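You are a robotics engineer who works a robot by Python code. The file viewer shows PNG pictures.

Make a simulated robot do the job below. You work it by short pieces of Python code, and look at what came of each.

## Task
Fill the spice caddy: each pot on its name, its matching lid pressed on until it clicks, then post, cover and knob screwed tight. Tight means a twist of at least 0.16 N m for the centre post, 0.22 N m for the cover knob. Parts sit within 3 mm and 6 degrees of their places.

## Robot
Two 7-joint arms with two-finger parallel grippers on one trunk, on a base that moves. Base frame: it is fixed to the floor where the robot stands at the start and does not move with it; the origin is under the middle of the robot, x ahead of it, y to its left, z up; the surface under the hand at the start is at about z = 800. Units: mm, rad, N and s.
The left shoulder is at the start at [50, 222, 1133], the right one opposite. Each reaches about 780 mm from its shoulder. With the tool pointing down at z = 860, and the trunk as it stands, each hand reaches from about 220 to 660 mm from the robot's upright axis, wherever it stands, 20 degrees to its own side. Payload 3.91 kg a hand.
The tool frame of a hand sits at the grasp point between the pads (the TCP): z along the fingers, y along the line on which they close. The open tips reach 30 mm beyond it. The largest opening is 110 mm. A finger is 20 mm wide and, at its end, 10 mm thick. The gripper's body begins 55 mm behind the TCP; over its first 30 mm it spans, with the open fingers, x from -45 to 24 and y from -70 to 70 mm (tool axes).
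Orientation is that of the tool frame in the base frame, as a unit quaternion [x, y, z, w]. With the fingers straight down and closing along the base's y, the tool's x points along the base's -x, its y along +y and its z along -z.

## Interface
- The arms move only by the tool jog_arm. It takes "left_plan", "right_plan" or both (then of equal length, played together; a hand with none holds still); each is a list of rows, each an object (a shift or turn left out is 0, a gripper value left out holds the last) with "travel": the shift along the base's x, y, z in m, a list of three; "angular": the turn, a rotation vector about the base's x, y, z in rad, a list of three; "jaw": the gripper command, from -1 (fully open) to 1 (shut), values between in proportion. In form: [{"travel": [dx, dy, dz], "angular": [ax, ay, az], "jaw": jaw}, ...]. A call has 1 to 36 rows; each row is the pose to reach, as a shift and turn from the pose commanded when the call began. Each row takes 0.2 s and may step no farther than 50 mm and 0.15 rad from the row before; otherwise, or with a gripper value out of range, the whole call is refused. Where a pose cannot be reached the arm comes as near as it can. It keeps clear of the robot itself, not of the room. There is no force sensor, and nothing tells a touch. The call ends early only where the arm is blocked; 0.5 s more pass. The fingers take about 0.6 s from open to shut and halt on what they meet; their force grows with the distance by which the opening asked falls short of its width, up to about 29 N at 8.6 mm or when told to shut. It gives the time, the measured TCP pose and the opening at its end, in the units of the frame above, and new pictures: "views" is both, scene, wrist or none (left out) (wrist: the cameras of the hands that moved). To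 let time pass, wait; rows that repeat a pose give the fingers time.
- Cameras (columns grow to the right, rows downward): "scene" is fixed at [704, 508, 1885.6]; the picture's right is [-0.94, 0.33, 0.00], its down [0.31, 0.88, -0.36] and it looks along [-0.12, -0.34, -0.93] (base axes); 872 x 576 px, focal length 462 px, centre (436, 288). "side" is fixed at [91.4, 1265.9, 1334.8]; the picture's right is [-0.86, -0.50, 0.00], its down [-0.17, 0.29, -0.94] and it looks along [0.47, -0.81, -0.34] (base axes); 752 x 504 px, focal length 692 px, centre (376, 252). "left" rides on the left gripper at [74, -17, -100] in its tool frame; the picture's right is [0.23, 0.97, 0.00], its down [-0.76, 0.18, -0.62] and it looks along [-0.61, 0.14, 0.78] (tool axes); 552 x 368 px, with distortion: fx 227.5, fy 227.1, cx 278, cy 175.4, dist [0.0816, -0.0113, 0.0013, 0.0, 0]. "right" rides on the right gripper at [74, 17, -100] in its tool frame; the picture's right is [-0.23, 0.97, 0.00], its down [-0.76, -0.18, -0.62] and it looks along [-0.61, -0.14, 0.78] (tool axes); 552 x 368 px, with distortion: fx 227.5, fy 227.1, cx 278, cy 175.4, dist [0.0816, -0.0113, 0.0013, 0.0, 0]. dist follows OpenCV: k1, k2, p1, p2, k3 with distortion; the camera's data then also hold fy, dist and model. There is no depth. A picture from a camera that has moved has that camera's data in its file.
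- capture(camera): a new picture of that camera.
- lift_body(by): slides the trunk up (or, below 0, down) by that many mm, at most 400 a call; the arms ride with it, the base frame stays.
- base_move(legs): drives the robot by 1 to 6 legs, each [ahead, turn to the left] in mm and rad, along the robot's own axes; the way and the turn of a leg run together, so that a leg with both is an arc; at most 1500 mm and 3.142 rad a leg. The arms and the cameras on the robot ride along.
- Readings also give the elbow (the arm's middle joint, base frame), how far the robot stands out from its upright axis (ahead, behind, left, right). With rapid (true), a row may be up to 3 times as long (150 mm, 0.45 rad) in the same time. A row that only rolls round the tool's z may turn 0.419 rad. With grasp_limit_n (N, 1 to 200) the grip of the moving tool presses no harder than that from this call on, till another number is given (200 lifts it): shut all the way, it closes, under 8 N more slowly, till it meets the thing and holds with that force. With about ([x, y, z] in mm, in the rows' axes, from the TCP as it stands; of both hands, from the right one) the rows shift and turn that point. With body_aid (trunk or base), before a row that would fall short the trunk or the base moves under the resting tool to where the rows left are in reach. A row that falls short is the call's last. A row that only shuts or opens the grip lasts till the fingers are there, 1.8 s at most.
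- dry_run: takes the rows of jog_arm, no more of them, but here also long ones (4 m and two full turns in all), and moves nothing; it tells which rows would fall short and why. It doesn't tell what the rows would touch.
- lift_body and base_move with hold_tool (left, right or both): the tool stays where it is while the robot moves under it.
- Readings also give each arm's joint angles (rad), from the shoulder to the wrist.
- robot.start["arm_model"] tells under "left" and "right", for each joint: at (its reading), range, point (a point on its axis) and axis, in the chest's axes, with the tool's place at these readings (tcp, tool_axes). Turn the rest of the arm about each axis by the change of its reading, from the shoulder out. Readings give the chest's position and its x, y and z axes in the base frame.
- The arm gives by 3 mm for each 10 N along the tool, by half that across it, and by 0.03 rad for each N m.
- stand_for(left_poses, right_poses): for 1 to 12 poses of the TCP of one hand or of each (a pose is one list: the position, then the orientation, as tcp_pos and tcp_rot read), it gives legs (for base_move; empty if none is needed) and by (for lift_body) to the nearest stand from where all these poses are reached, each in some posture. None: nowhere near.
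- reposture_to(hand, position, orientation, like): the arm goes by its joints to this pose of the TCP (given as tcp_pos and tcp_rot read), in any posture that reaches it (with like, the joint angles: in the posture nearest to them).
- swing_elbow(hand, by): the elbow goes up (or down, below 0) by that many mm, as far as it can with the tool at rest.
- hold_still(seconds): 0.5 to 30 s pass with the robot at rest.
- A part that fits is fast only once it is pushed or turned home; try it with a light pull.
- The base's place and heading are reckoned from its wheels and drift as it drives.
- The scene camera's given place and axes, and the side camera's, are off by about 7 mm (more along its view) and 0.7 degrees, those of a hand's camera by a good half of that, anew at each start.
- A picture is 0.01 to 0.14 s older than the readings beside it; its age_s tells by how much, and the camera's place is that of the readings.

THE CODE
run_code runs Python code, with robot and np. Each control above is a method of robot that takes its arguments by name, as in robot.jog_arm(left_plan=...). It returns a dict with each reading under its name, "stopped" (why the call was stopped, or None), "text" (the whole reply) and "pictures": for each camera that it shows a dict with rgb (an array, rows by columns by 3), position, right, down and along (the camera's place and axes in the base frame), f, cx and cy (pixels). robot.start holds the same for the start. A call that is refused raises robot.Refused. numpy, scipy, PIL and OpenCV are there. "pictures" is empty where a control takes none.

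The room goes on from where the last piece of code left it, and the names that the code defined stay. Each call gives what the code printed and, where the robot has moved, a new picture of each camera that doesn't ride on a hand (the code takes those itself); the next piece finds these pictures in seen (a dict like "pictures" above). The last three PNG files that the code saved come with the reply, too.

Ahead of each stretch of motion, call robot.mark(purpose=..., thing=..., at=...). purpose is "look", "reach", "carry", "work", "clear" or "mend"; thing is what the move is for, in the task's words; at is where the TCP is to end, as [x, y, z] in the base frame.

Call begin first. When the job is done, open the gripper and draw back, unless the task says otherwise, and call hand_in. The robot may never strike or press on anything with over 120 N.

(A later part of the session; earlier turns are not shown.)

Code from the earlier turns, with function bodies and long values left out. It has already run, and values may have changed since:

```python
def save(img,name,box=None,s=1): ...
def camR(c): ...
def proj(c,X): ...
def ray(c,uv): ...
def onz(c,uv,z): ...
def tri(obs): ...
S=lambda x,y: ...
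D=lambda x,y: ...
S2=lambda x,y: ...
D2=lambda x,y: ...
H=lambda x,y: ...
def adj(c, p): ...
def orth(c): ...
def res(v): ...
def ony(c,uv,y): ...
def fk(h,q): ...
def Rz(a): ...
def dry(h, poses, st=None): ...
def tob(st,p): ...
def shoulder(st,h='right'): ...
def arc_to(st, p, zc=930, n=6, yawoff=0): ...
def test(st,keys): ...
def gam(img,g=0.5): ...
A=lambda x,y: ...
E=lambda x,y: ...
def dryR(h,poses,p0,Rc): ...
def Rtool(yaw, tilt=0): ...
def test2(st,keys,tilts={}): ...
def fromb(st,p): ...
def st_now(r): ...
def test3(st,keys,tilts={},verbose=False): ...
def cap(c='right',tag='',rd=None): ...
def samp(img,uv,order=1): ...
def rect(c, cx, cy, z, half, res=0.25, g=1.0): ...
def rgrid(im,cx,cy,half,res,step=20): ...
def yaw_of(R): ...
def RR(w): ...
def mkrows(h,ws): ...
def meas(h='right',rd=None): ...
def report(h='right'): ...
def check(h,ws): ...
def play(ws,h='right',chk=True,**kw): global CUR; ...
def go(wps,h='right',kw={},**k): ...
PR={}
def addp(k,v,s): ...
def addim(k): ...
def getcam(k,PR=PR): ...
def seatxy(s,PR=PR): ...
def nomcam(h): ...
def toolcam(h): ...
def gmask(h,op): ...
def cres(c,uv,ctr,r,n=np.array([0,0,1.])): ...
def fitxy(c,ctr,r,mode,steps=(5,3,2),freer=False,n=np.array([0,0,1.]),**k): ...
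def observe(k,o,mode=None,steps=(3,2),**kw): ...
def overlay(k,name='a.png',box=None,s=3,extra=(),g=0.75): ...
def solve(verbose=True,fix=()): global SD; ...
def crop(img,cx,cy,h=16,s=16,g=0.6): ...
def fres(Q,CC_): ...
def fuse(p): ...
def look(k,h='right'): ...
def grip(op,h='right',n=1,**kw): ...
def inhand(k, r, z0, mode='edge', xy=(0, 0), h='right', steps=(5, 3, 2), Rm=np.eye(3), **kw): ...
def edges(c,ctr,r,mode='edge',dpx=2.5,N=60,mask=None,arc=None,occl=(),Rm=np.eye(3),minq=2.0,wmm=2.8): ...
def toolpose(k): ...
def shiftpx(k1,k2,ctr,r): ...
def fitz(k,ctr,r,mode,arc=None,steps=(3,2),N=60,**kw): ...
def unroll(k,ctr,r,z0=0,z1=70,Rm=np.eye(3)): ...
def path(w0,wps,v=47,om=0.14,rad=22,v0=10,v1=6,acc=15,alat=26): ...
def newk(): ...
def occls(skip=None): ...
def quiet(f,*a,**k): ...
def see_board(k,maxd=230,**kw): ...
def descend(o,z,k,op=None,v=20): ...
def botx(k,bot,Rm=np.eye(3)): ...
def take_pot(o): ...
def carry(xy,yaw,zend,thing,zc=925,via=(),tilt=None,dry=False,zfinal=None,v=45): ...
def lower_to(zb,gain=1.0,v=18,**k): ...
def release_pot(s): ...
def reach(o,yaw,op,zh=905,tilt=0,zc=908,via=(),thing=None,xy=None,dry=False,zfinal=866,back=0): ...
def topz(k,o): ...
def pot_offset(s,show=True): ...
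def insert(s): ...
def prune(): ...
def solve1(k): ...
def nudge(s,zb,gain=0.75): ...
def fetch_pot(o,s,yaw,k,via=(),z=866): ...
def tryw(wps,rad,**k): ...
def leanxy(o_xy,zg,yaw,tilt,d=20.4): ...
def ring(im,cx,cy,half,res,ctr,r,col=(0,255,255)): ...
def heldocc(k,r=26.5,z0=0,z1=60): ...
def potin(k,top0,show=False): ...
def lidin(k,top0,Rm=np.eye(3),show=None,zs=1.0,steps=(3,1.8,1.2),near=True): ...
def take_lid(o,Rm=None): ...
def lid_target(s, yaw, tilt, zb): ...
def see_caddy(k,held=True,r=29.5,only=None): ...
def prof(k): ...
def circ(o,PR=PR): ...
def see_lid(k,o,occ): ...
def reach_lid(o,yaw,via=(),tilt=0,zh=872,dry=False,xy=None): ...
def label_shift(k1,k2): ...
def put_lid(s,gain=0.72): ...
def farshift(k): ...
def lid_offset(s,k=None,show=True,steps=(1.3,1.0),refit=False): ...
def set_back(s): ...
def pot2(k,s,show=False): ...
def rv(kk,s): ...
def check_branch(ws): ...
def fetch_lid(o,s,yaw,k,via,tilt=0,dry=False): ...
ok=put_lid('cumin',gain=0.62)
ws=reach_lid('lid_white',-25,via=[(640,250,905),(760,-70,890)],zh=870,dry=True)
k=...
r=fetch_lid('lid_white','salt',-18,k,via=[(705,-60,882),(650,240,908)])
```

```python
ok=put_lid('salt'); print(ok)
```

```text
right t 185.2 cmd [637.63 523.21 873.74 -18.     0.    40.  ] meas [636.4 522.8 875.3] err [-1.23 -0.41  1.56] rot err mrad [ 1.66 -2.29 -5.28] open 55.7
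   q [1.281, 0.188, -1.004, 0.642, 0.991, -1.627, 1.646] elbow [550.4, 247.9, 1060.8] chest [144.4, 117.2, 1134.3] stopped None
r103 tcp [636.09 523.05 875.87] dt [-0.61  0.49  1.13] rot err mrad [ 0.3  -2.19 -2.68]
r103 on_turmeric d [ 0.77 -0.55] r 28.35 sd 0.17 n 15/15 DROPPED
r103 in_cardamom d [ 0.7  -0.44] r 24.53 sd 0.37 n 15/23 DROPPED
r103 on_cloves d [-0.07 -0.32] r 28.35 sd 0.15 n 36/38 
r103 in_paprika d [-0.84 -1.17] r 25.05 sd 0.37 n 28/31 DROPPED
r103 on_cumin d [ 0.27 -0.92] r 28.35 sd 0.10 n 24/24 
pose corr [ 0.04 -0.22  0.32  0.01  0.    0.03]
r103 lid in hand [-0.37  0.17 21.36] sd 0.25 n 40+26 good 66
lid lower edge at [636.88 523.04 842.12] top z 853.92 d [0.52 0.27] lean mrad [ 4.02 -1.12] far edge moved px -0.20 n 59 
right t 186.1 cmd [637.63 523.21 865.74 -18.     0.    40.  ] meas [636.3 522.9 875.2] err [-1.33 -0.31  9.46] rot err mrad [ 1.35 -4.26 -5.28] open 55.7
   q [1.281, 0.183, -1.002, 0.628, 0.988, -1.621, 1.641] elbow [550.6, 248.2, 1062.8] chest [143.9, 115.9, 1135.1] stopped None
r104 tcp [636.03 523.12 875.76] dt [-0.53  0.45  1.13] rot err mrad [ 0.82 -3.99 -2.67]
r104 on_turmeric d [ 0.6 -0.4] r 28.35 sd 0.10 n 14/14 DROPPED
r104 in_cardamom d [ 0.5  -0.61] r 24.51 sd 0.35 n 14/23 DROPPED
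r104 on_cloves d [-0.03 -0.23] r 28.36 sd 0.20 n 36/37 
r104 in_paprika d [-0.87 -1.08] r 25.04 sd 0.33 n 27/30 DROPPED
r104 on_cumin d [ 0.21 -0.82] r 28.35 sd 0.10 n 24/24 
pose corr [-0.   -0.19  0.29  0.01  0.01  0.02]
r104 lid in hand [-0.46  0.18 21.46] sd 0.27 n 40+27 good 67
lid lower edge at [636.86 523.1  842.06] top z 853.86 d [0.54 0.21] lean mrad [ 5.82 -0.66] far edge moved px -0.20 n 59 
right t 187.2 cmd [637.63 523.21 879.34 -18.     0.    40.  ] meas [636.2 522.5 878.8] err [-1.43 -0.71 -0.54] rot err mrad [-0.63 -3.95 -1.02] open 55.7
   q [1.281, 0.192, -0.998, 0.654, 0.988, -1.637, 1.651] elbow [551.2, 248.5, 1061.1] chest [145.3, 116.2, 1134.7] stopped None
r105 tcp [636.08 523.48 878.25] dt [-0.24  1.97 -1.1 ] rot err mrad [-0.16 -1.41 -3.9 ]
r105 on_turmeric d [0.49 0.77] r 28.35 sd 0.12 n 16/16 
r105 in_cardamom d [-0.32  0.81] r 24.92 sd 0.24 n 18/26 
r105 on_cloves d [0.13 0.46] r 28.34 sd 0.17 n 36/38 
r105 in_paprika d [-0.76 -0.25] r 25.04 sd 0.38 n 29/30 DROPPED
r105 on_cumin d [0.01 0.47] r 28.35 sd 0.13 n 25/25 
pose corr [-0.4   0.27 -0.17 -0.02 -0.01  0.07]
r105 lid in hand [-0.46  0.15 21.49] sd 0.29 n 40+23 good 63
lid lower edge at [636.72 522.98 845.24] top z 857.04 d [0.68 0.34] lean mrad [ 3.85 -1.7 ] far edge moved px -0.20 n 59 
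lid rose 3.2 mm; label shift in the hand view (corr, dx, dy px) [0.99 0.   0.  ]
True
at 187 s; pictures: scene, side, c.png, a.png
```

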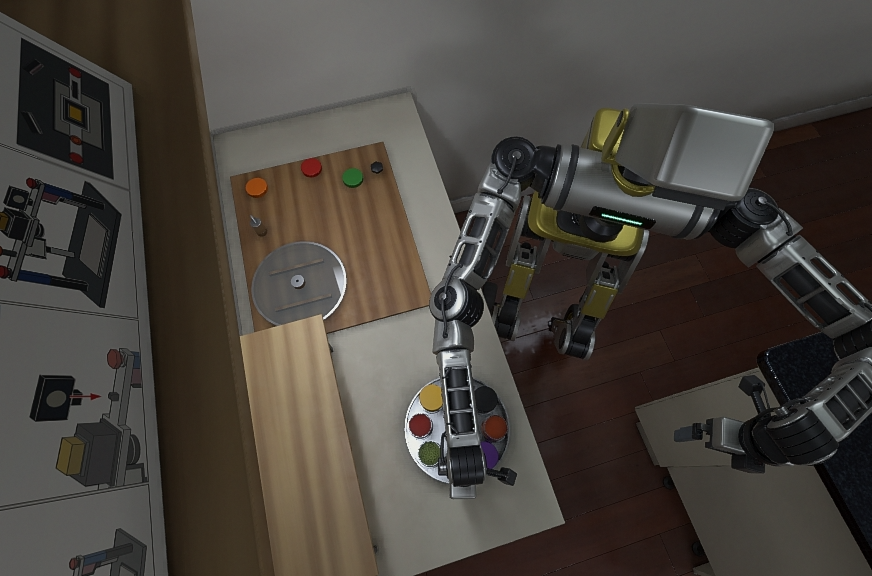

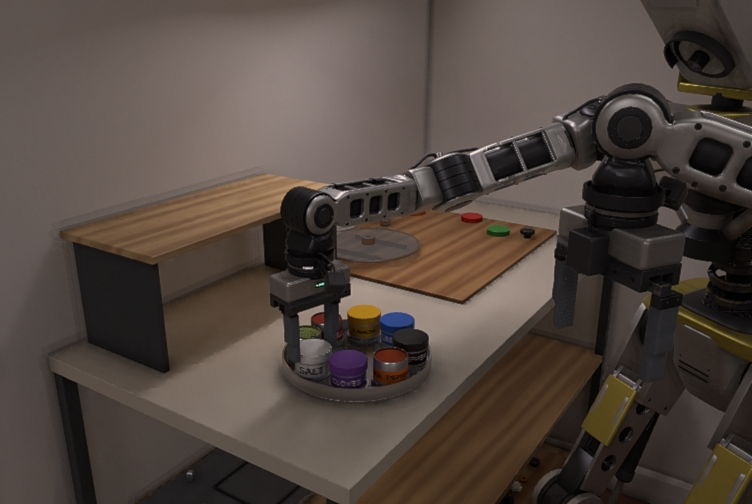

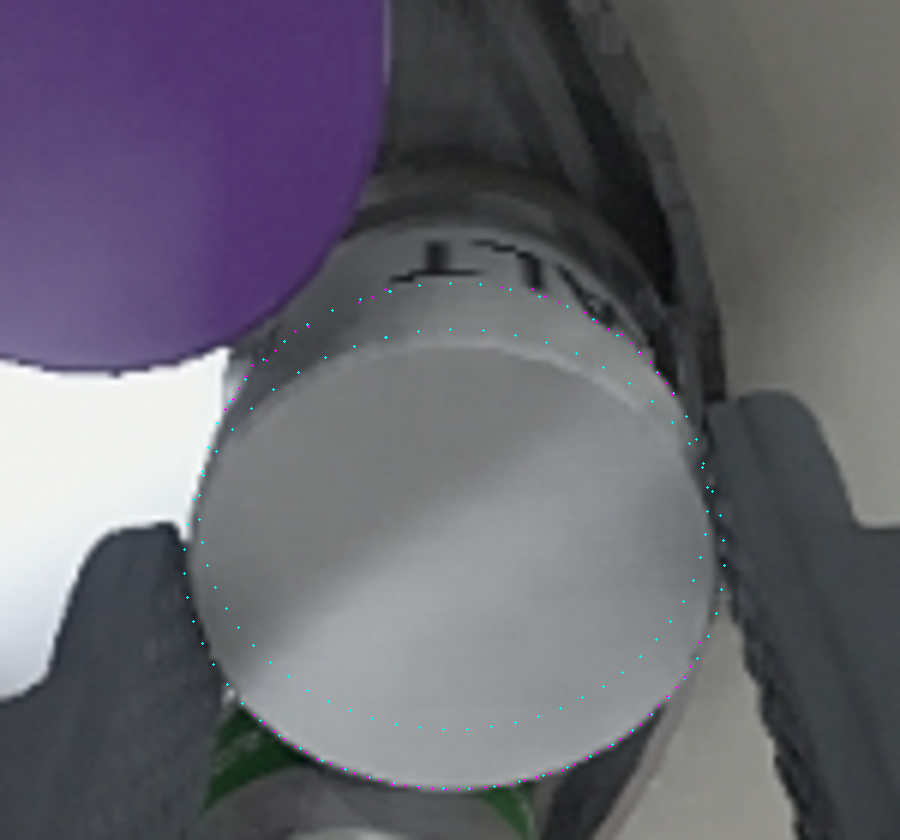

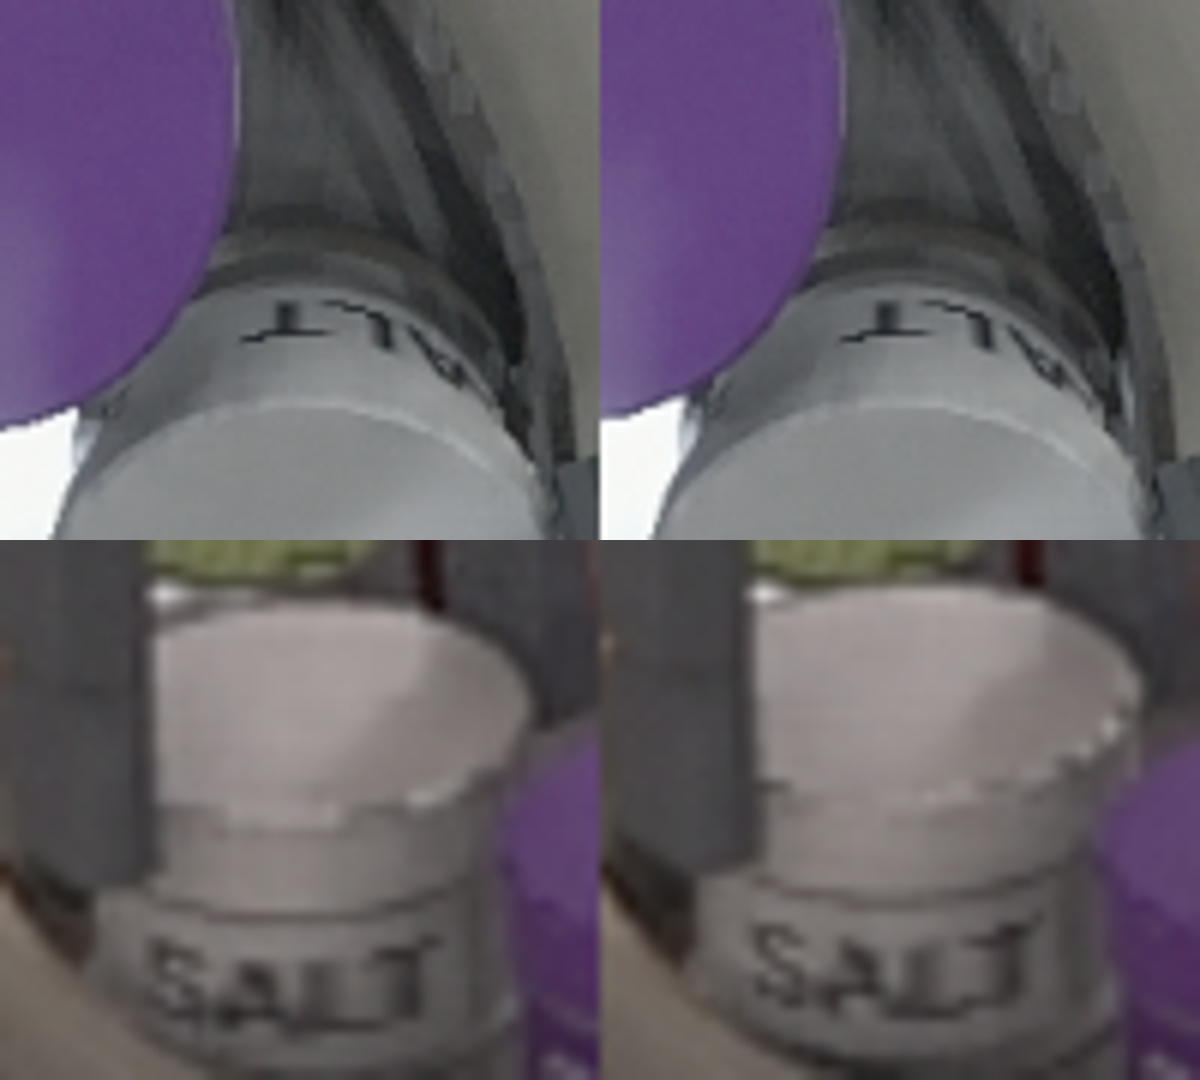

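```python
set_back('salt')
V=[(660,270,908),(700,-60,880)]
ws=reach_lid('lid_green',-5,via=V,zh=868,dry=True)
if check('right',ws)=='every row is in reach': k=reach_lid('lid_green',-5,via=V,zh=868)
```

```text
right t 188.3 cmd [637.63 523.21 876.3  -18.     0.    68.  ] meas [634.9 523.5 876.5] err [-2.73  0.29  0.2 ] rot err mrad [ 1.35 -4.26  4.91] open 67.9
   q [1.281, 0.185, -0.998, 0.641, 0.986, -1.628, 1.639] elbow [549.6, 249.7, 1061.3] chest [145.3, 116.1, 1134.8] stopped None
r106 tcp [635.45 523.88 876.34] dt [ 1.1   0.76 -0.32] rot err mrad [ 0.69 -3.16  5.39]
r106 on_turmeric d [ 0.57 -0.35] r 28.35 sd 0.10 n 15/15 DROPPED
r106 in_cardamom d [-0.7  -1.55] r 24.56 sd 0.45 n 24/32 DROPPED
r106 on_salt d [0.78 0.24] r 28.30 sd 0.26 n 37/40 
r106 on_cloves d [-0.   -0.32] r 28.38 sd 0.20 n 38/39 
r106 in_paprika d [-0.85 -1.12] r 25.01 sd 0.35 n 28/31 
r106 on_cumin d [ 0.2  -0.63] r 28.35 sd 0.09 n 24/24 
pose corr [ 0.11 -0.49  0.7  -0.06 -0.04  0.02]
ogeo [853.42] +- [0.31]
on_salt [637.56 523.66] +- [0.22 0.18]
off seat [0.09 0.41]
23 every row is in reach
right t 193.4 cmd [ 654.34 -272.72  868.     -5.      0.     70.  ] meas [ 653.9 -271.   869.2] err [-0.44  1.72  1.2 ] rot err mrad [ 0.09  2.   -4.76] open 68.9
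   q [1.021, 2.412, -1.93, 1.62, 2.056, -0.873, 0.016] elbow [431.1, -235.5, 1237.2] chest [145.2, 116.0, 1134.5] stopped None
r107 tcp [ 654.14 -270.76  868.15] dt [ 0.49  0.47 -2.1 ] rot err mrad [ 0.4   1.31 -4.21]
r107 lid_red d [-1.72  0.61] r 28.01 sd 0.17 n 14/14 DROPPED
r107 lid_green d [-0.56  0.38] r 28.11 sd 0.22 n 58/60 
part in tool frame [ 0.69 -1.37 46.21] seen
at 193 s; pictures: scene, side, b.png
```

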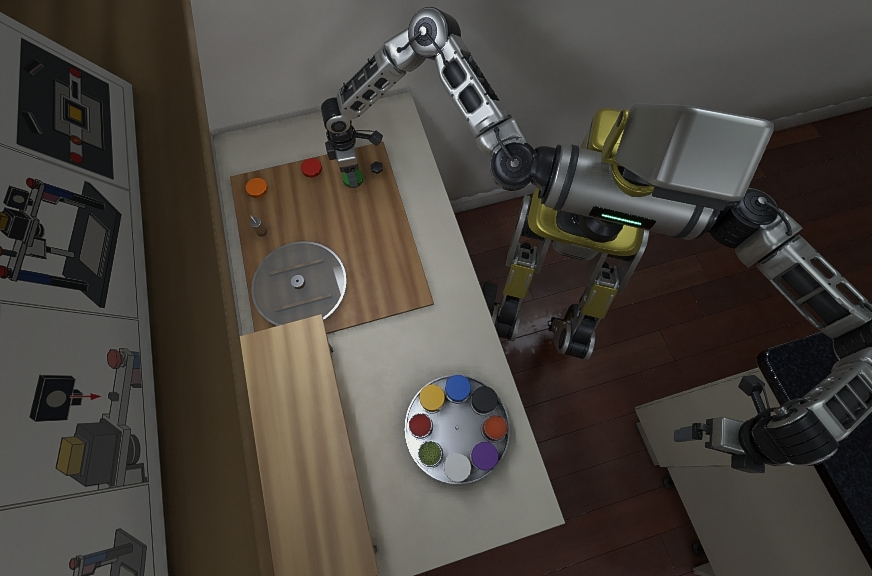

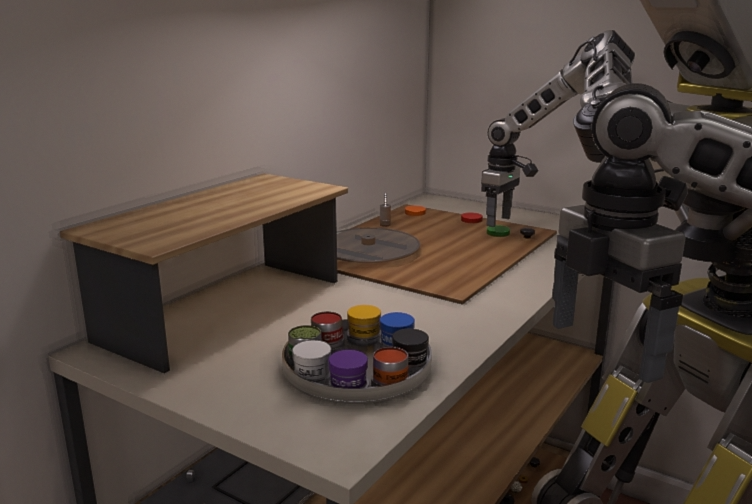

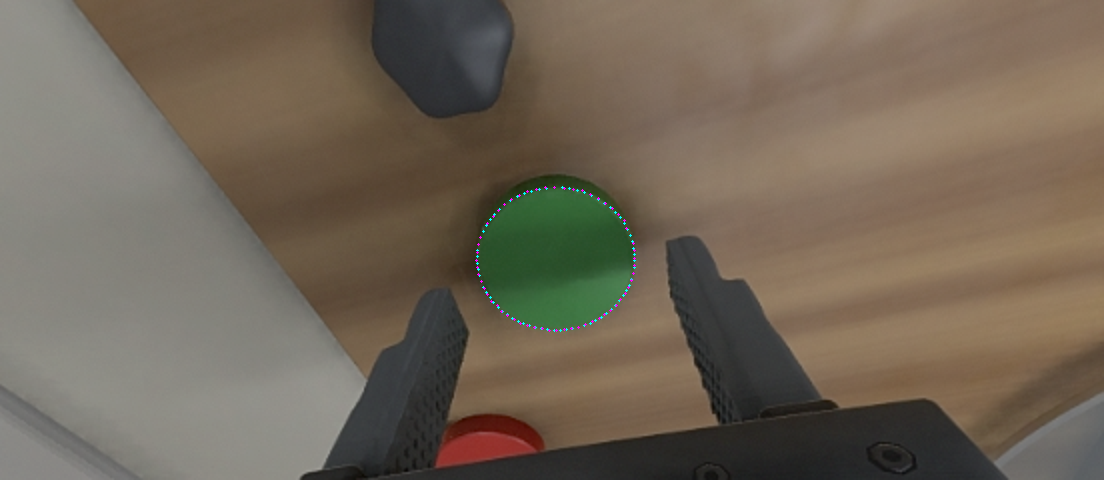

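```python
print(seatxy('cardamom'),PR['in_cardamom'])
r=fetch_lid('lid_green','cardamom',108,k,via=[(710,-60,868),(675,250,906)]); print(r)
```

```text
[683.61 479.64] [683.97 479.01]
right t 194.4 cmd [ 653.6  -273.36  843.     -5.      0.     68.  ] meas [ 654.6 -272.3  842.5] err [ 1.    1.06 -0.5 ] rot err mrad [-1.91  2.09  5.23] open 68.2
   q [1.066, 2.365, -2.004, 1.593, 2.037, -0.82, 0.016] elbow [442.1, -237.1, 1222.0] chest [145.2, 116.0, 1134.5] stopped None
r108 tcp [ 654.35 -271.54  842.93] dt [-0.51  1.51  0.87] rot err mrad [-1.67  2.38  4.85]
r108 lid_green d [-0.12 -0.71] r 28.22 sd 0.20 n 54/56 
part in tool frame [ 0.79 -1.41 20.65]
right t 195.0 cmd [ 653.6  -273.36  843.     -5.      0.     40.  ] meas [ 654.5 -272.4  842.6] err [ 0.9   0.96 -0.4 ] rot err mrad [-3.91  2.17  5.23] open 56.2
   q [1.065, 2.365, -2.004, 1.593, 2.039, -0.82, 0.016] elbow [442.1, -237.1, 1222.0] chest [145.2, 116.0, 1134.5] stopped None
r109 tcp [ 654.24 -271.61  843.03] dt [-0.52  1.59  0.87] rot err mrad [-1.85  2.45  4.73]
pose corr [0. 0. 0. 0. 0. 0.]
expected [ 0.36 -0.83 21.16]
r109 lid in hand [ 0.8  -0.05 20.05] sd 0.21 n 43+39 good 82
right t 199.8 cmd [684. 479. 903. 108.   0.  40.] meas [684.4 478.8 903.2] err [ 0.4 -0.2  0.2] rot err mrad [1.18 1.62 1.25] open 56.2
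   q [1.339, 0.4, -1.136, 0.806, 1.182, -1.662, -0.571] elbow [595.8, 203.3, 1076.0] chest [145.6, 116.5, 1131.7] stopped None
r110 tcp [684.08 479.55 903.75] dt [-0.63  1.5   1.11] rot err mrad [1.28 1.81 4.04]
r110 in_chilli d [0.1  0.75] r 24.45 sd 0.13 n 38/38 
r110 on_salt d [-0.39  1.44] r 28.35 sd 0.17 n 21/21 
r110 on_cloves d [-0.39  1.12] r 28.35 sd 0.11 n 15/16 DROPPED
r110 in_paprika d [-0.31  0.95] r 24.46 sd 0.18 n 48/58 
pose corr [ 0.12 -0.63 -0.08  0.04  0.01 -0.01]
r110 lid in hand [ 0.85 -0.   19.85] sd 0.19 n 43+36 good 79
lid lower edge at [684.18 478.19 871.63] top z 883.43 d [-0.21  0.81] lean mrad [-4.48  2.16] far edge moved px 0.00 n 58 
right t 200.5 cmd [683.89 479.45 886.17 108.     0.    40.  ] meas [682.1 479.7 884.3] err [-1.79  0.25 -1.87] rot err mrad [ 1.18  1.62 -0.37] open 56.2
   q [1.309, 0.393, -1.14, 0.794, 1.171, -1.627, -0.574] elbow [591.6, 207.0, 1066.3] chest [145.7, 116.4, 1131.7] stopped None
r111 tcp [682.4  480.24 885.18] dt [0.6  1.08 1.76] rot err mrad [ 0.84 -0.27  1.1 ]
r111 in_chilli d [-0.16 -0.14] r 24.34 sd 0.10 n 34/36 
r111 in_paprika d [ 0.55 -0.01] r 24.33 sd 0.20 n 37/44 
pose corr [-0.14  0.35 -0.3  -0.    0.02 -0.04]
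r111 lid in hand [ 0.67  0.04 19.91] sd 0.32 n 38+36 good 74
lid lower edge at [682.75 479.6  853.89] top z 865.69 d [ 1.22 -0.6 ] lean mrad [-2.23  2.44] far edge moved px 0.20 n 52 
True
at 201 s; pictures: scene, side, b.png, a.png, c.png
```

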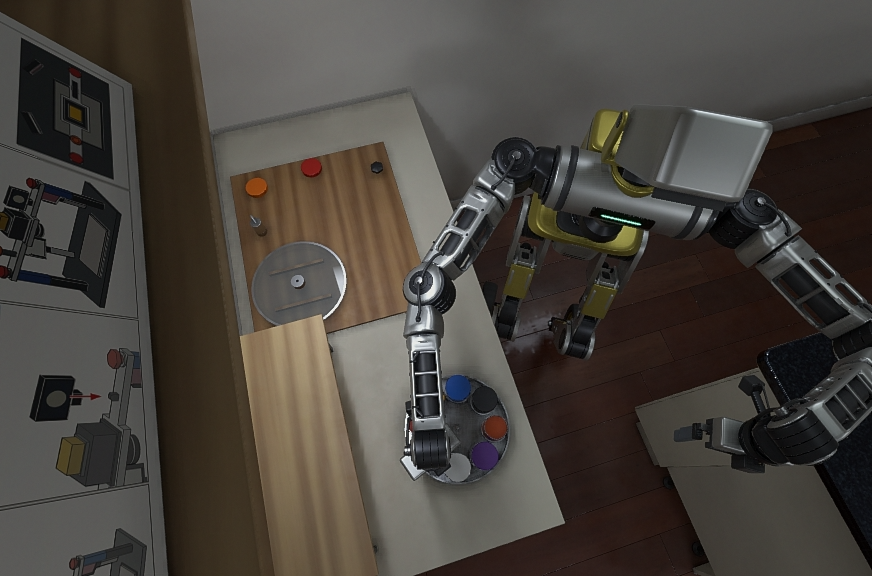

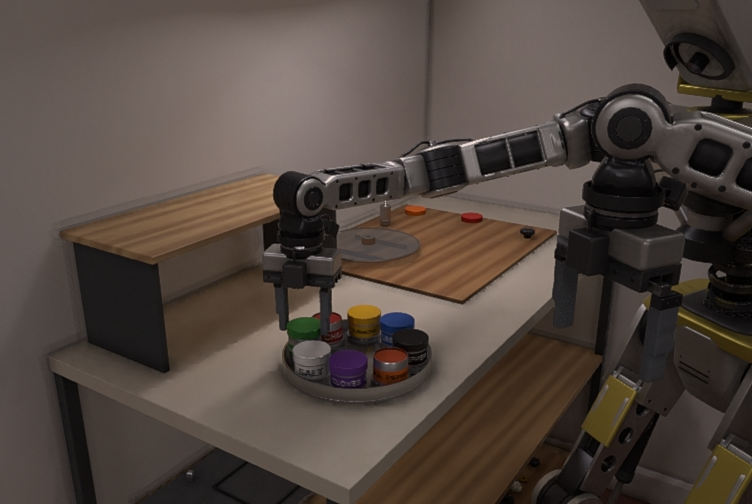

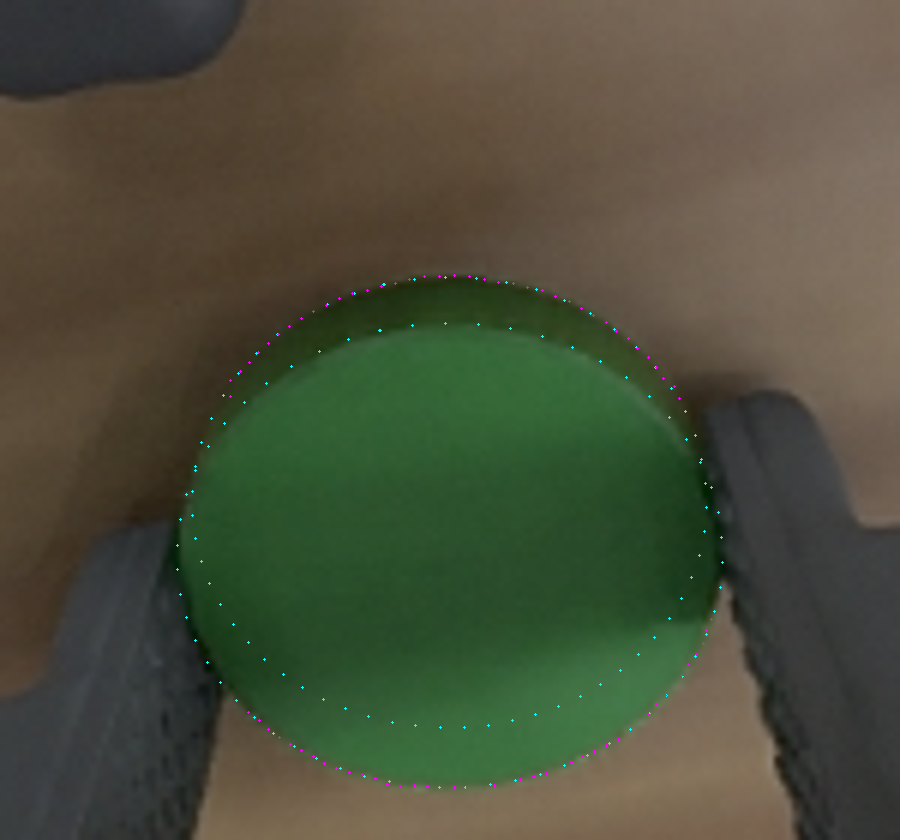

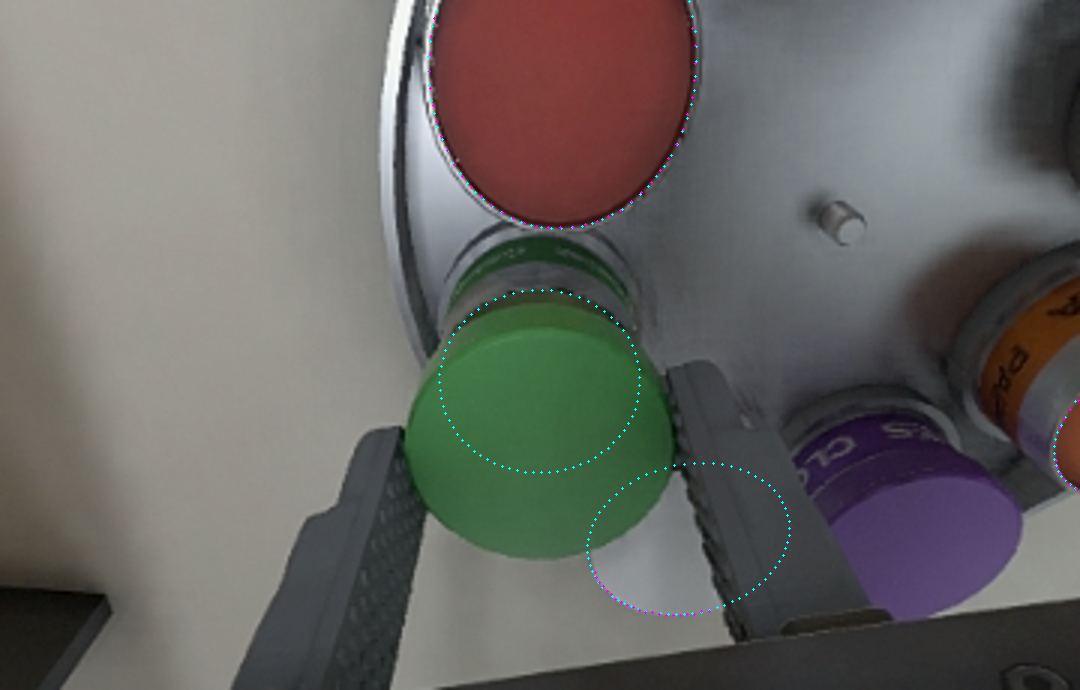

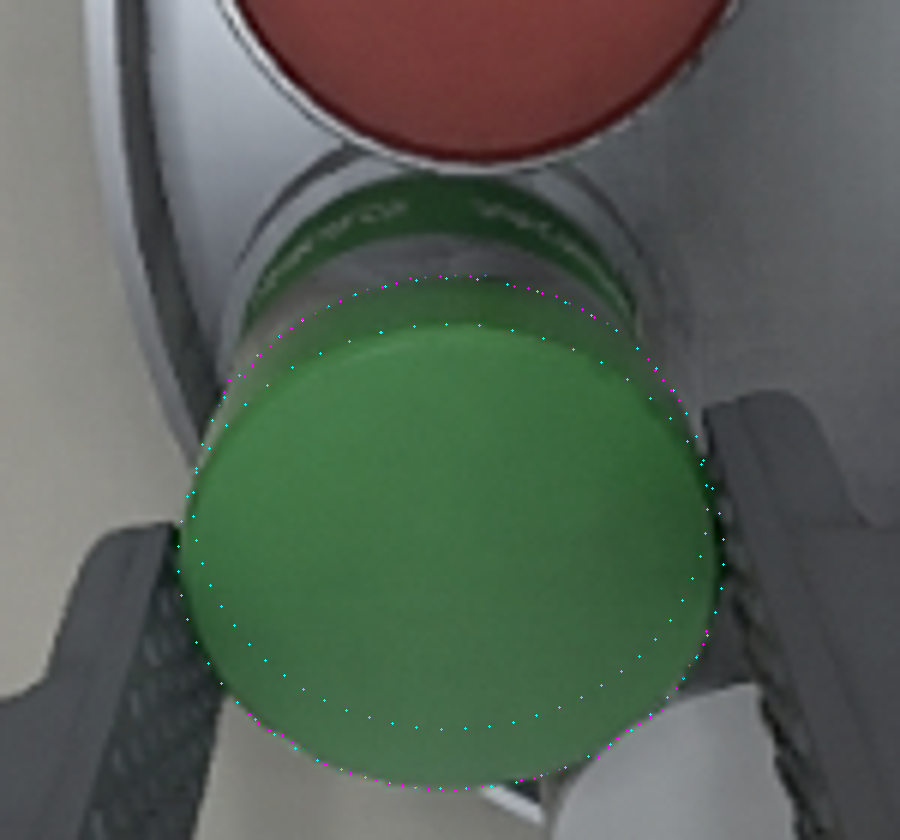

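```python
ok=put_lid('cardamom',gain=0.65); print(ok)
```

```text
right t 201.8 cmd [684.68 479.06 873.47 108.     0.    40.  ] meas [682.9 479.  874.2] err [-1.78 -0.06  0.73] rot err mrad [ 0.    0.   -0.37] open 56.2
   q [1.292, 0.387, -1.14, 0.78, 1.162, -1.607, -0.581] elbow [588.5, 206.6, 1060.8] chest [145.5, 116.2, 1131.8] stopped None
r112 tcp [682.44 479.22 873.95] dt [-0.92  0.44 -0.51] rot err mrad [-1.5   0.93  2.31]
r112 in_chilli d [-0.76 -0.14] r 24.29 sd 0.10 n 36/37 
r112 in_paprika d [-0.22 -0.39] r 24.45 sd 0.32 n 25/27 
pose corr [-0.73  0.41 -0.33 -0.   -0.01 -0.01]
r112 lid in hand [ 0.9  -0.01 19.71] sd 0.26 n 41+32 good 73
lid lower edge at [683.42 478.61 842.72] top z 854.52 d [0.55 0.4 ] lean mrad [-3.29  0.14] far edge moved px 0.20 n 56 
right t 202.6 cmd [684.68 479.06 865.47 108.     0.    40.  ] meas [683.1 479.2 874. ] err [-1.58  0.14  8.53] rot err mrad [ 2.35  3.24 -0.37] open 56.2
   q [1.293, 0.379, -1.138, 0.757, 1.162, -1.602, -0.593] elbow [587.1, 207.5, 1065.0] chest [143.8, 115.3, 1131.6] stopped None
r113 tcp [683.19 478.94 874.12] dt [ 0.19 -0.52  0.25] rot err mrad [-1.11  4.7   1.22]
r113 in_chilli d [-0.19 -0.58] r 24.42 sd 0.10 n 37/38 
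r113 in_paprika d [-0.34 -0.38] r 24.50 sd 0.26 n 26/29 
pose corr [-0.2   0.43  0.4  -0.   -0.01 -0.03]
r113 lid in hand [ 0.9  -0.12 19.77] sd 0.32 n 42+30 good 72
lid lower edge at [683.48 478.76 842.34] top z 854.14 d [0.49 0.25] lean mrad [-6.88  0.51] far edge moved px 0.00 n 56 
right t 203.7 cmd [684.68 479.06 879.07 108.     0.    40.  ] meas [683.5 478.4 878.9] err [-1.18 -0.66 -0.17] rot err mrad [ 1.18  1.62 -0.37] open 56.2
   q [1.297, 0.389, -1.134, 0.785, 1.161, -1.614, -0.579] elbow [587.3, 207.7, 1062.6] chest [145.9, 118.2, 1133.0] stopped None
r114 tcp [683.02 479.51 878.42] dt [-0.95  2.21 -0.96] rot err mrad [-0.82  0.99  1.42]
r114 in_chilli d [-0.1  -0.44] r 24.59 sd 0.11 n 36/38 
r114 in_paprika d [-1.02  0.22] r 24.54 sd 0.31 n 35/37 
pose corr [-0.07 -0.03  0.85  0.01 -0.01 -0.03]
r114 lid in hand [ 0.87 -0.02 19.76] sd 0.31 n 41+28 good 69
lid lower edge at [683.32 479.22 845.99] top z 857.79 d [ 0.65 -0.22] lean mrad [-3.07  0.66] far edge moved px 0.20 n 57 
lid rose 3.6 mm; label shift in the hand view (corr, dx, dy px) [ 0.66  0.   -0.1 ]
True
at 204 s; pictures: scene, side, c.png, a.png
```

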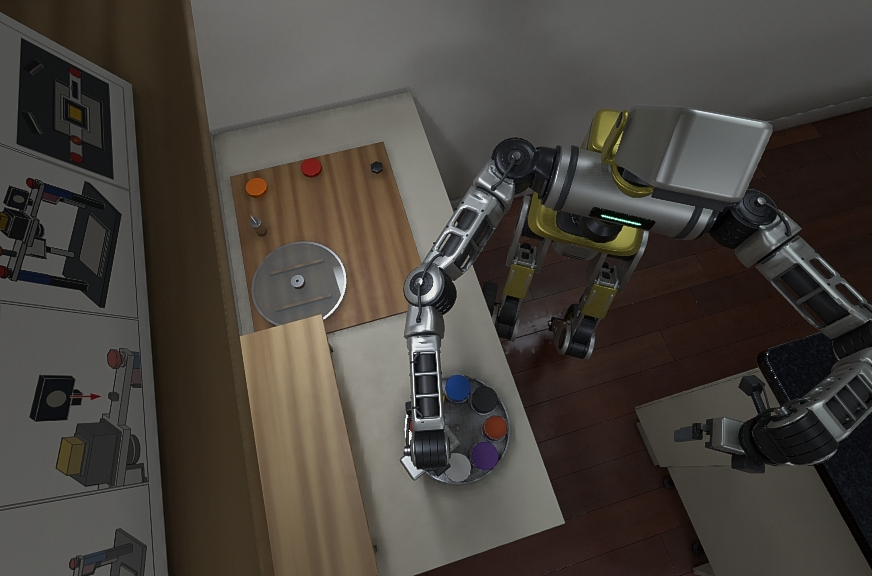

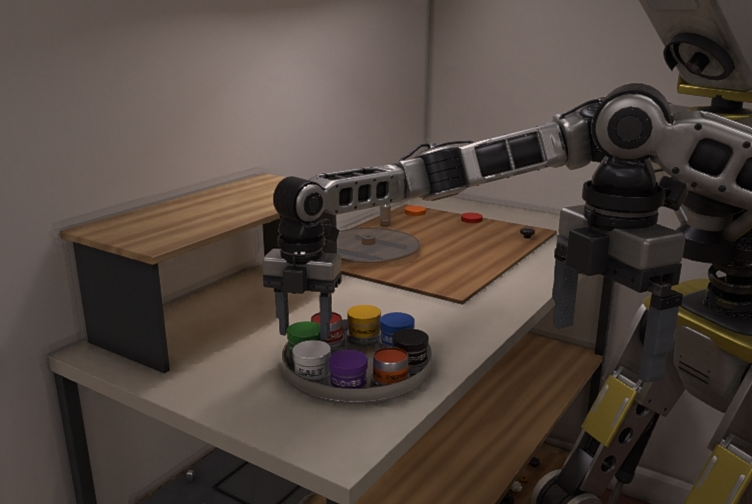

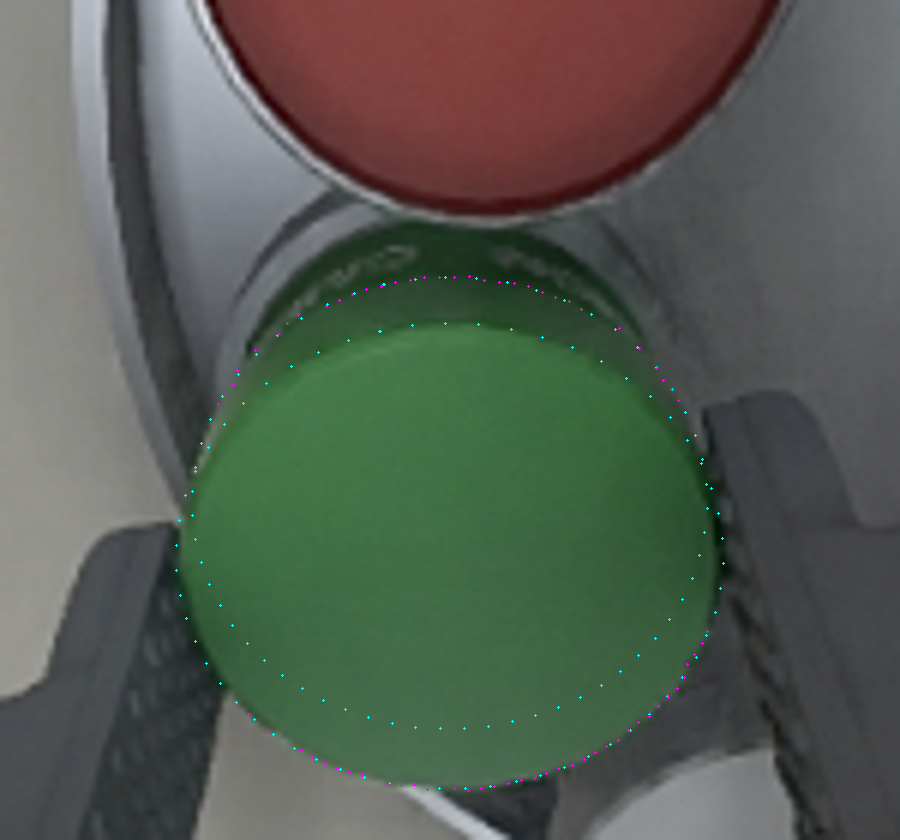

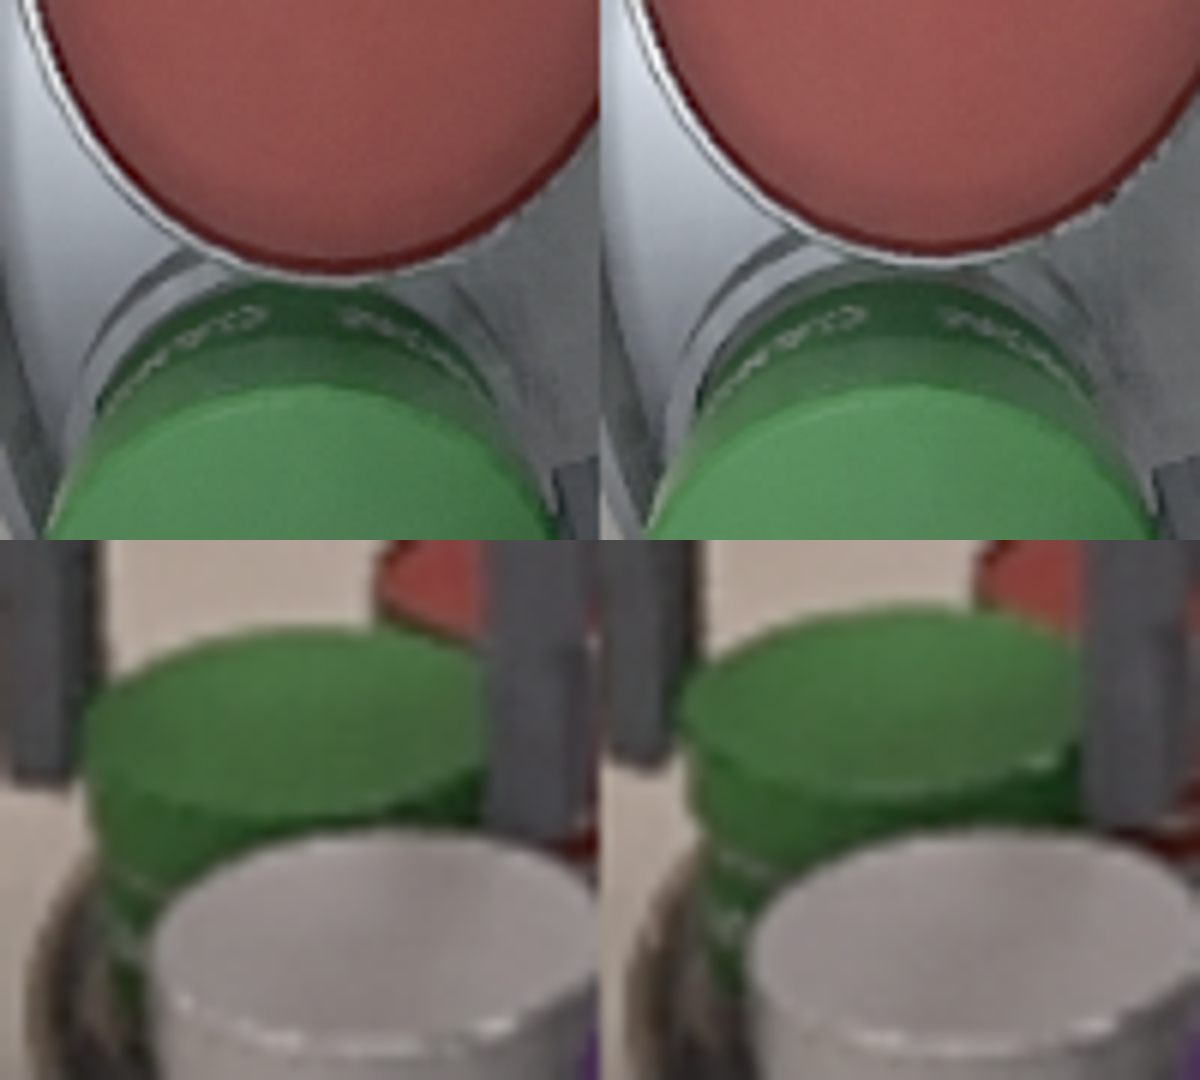

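```python
set_back('cardamom')
V=[(675,270,908),(720,-70,885)]
ws=reach_lid('lid_red',-15,via=V,zh=868,dry=True)
if check('right',ws)=='every row is in reach': k=reach_lid('lid_red',-15,via=V,zh=868)
```

```text
right t 204.8 cmd [684.68 479.06 875.29 108.     0.    68.  ] meas [682.9 479.6 874.1] err [-1.78  0.54 -1.19] rot err mrad [ 1.18  1.62 -0.37] open 68.1
   q [1.292, 0.386, -1.134, 0.778, 1.159, -1.607, -0.583] elbow [588.0, 206.2, 1063.3] chest [145.8, 118.1, 1133.0] stopped None
r115 tcp [683.39 479.97 874.23] dt [0.99 0.74 0.26] rot err mrad [0.52 3.11 2.  ]
r115 in_chilli d [0.01 0.07] r 24.35 sd 0.13 n 36/37 
r115 on_cardamom d [0.22 0.16] r 28.33 sd 0.19 n 38/40 
r115 in_paprika d [0.07 0.01] r 24.51 sd 0.31 n 28/31 
pose corr [ 0.05  0.08  0.05  0.01  0.01 -0.  ]
ogeo [853.45] +- [0.31]
on_cardamom [683.48 479.43] +- [0.16 0.21]
off seat [-0.12 -0.15]
23 every row is in reach
right t 210.0 cmd [ 755.07 -342.    868.    -15.      0.     70.  ] meas [ 754.8 -340.8  868.3] err [-0.27  1.2   0.3 ] rot err mrad [-0.52 -3.96  5.15] open 68.7
   q [1.187, 2.044, -2.04, 0.846, 2.302, -1.129, -0.178] elbow [520.3, -215.8, 1169.6] chest [145.8, 118.1, 1132.5] stopped None
r116 tcp [ 754.47 -340.47  868.22] dt [-0.65  0.65 -0.15] rot err mrad [ 1.14 -2.78  3.76]
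r116 lid_red d [-0.43 -1.49] r 28.31 sd 0.27 n 59/60 
part in tool frame [ 0.06 -2.59 45.85] seen
at 210 s; pictures: scene, side, b.png
```

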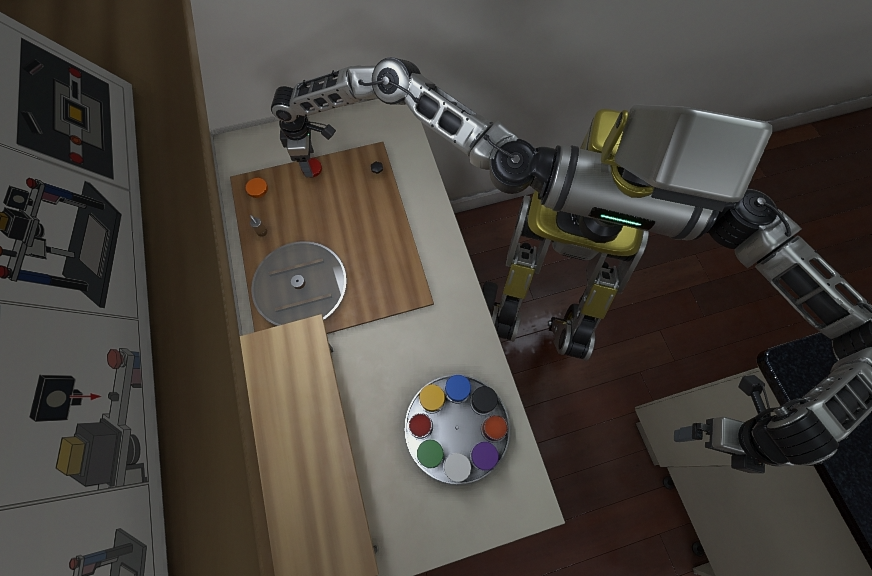

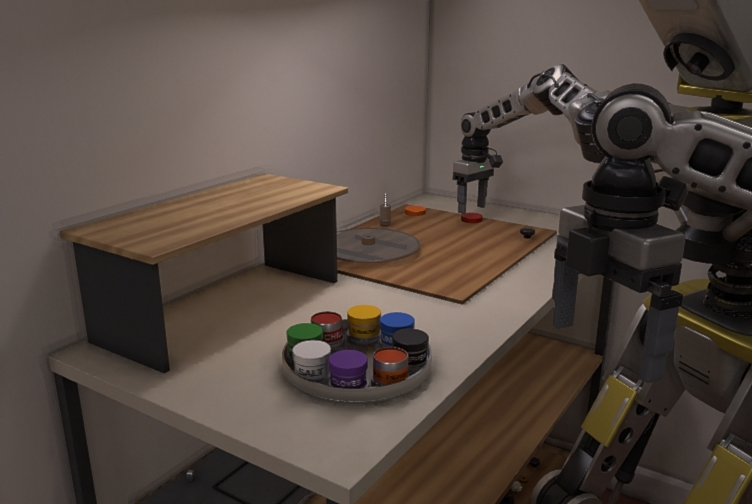

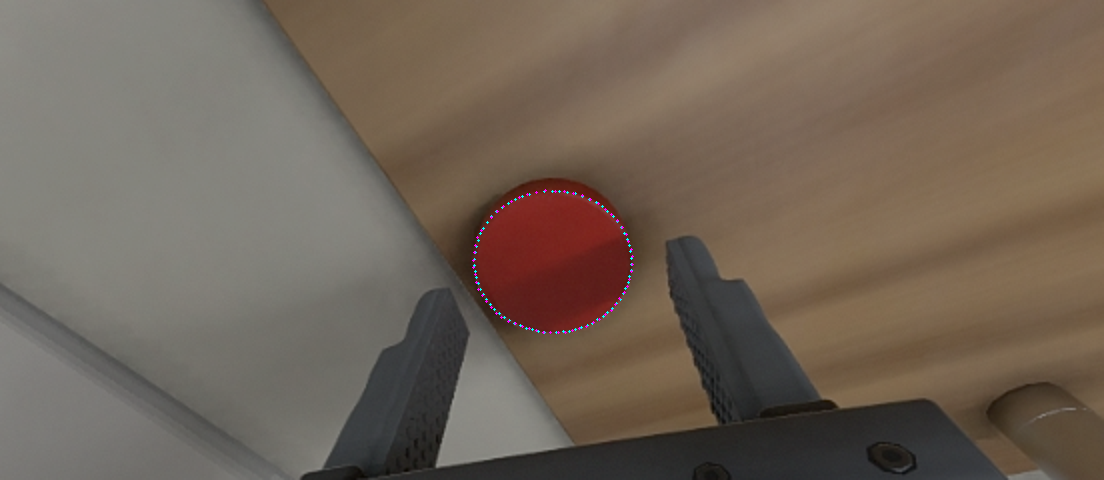

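```python
print(PR['lid_red'],seatxy('chilli'),PR['in_chilli'])
r=fetch_lid('lid_red','chilli',66,k,via=[(730,-80,872),(685,230,906)]); print(r)
```

```text
[ 754.43 -342.04] [685.37 416.13] [685.34 417.07]
right t 210.9 cmd [ 754.46 -343.46  843.    -15.      0.     68.  ] meas [ 755.2 -343.   841.8] err [ 0.74  0.46 -1.2 ] rot err mrad [-0.52 -3.96  5.15] open 68.7
   q [1.295, 2.005, -2.169, 0.792, 2.318, -1.098, -0.204] elbow [523.9, -215.5, 1150.5] chest [145.8, 118.1, 1132.5] stopped None
r117 tcp [ 755.07 -343.03  842.06] dt [-0.25 -0.06  0.52] rot err mrad [ 0.65 -5.1   2.85]
r117 lid_red d [ 0.67 -1.74] r 28.15 sd 0.32 n 54/58 
part in tool frame [ 0.23 -0.58 19.8 ]
right t 211.4 cmd [ 754.46 -343.46  843.    -15.      0.     40.  ] meas [ 755.2 -343.   841.8] err [ 0.74  0.46 -1.2 ] rot err mrad [-0.52 -3.96  5.15] open 55.4
   q [1.295, 2.005, -2.171, 0.792, 2.32, -1.1, -0.204] elbow [523.9, -215.5, 1150.5] chest [145.8, 118.1, 1132.5] stopped None
r118 tcp [ 755.07 -343.07  842.05] dt [-0.27 -0.14  0.51] rot err mrad [ 0.78 -4.96  2.89]
pose corr [0. 0. 0. 0. 0. 0.]
expected [ 0.85  0.51 20.29]
r118 lid in hand [ 0.45  0.02 20.73] sd 0.28 n 41+39 good 80
right t 216.3 cmd [686. 417. 904.  66.   0.  40.] meas [684.8 417.8 903.3] err [-1.2  0.8 -0.7] rot err mrad [-6.13 -1.59 -3.11] open 55.0
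   q [1.201, 0.627, -1.021, 1.192, 1.166, -1.752, 0.272] elbow [623.7, 141.1, 1051.7] chest [145.8, 118.1, 1133.1] stopped None
r119 tcp [684.12 418.73 903.25] dt [-1.37  1.86 -0.09] rot err mrad [-4.77  0.11 -1.92]
r119 on_turmeric d [-0.87  0.34] r 28.32 sd 0.28 n 39/39 
r119 in_chilli d [-1.33  0.01] r 24.51 sd 0.27 n 16/16 
r119 on_cardamom d [-0.96  0.26] r 28.35 sd 0.10 n 23/23 
r119 on_salt d [-0.33  0.66] r 28.35 sd 0.37 n 13/13 DROPPED
r119 on_cloves d [-0.75  0.79] r 28.33 sd 0.21 n 40/40 
r119 in_paprika d [-0.15  1.  ] r 24.48 sd 0.59 n 20/24 DROPPED
pose corr [-0.72  0.36  0.27 -0.   -0.01 -0.07]
r119 lid in hand [ 0.64  0.09 20.32] sd 0.22 n 41+36 good 77
lid lower edge at [684.73 417.94 870.95] top z 882.75 d [ 0.62 -0.86] lean mrad [  0.58 -10.32] far edge moved px -0.00 n 58 
right t 217.0 cmd [686.34 416.53 887.85  66.     0.    40.  ] meas [685.8 416.7 888.1] err [-0.54  0.17  0.25] rot err mrad [-5.54  1.18 -3.11] open 55.0
   q [1.173, 0.627, -1.025, 1.187, 1.155, -1.721, 0.267] elbow [621.2, 134.3, 1044.7] chest [145.8, 118.1, 1133.1] stopped None
r120 tcp [685.54 417.4  888.18] dt [-0.52  1.4   0.16] rot err mrad [-3.02 -0.96 -2.57]
r120 on_turmeric d [1.03 0.06] r 28.39 sd 0.30 n 38/38 
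r120 on_cloves d [0.85 1.48] r 28.35 sd 0.09 n 14/14 DROPPED
pose corr [ 0.7  -0.53 -0.2   0.01  0.01  0.01]
r120 lid in hand [ 0.57  0.12 20.36] sd 0.22 n 41+37 good 78
lid lower edge at [684.37 416.77 855.67] top z 867.47 d [0.98 0.31] lean mrad [ 0.55 -8.05] far edge moved px -0.00 n 57 
True
at 217 s; pictures: scene, side, b.png, a.png, c.png
```

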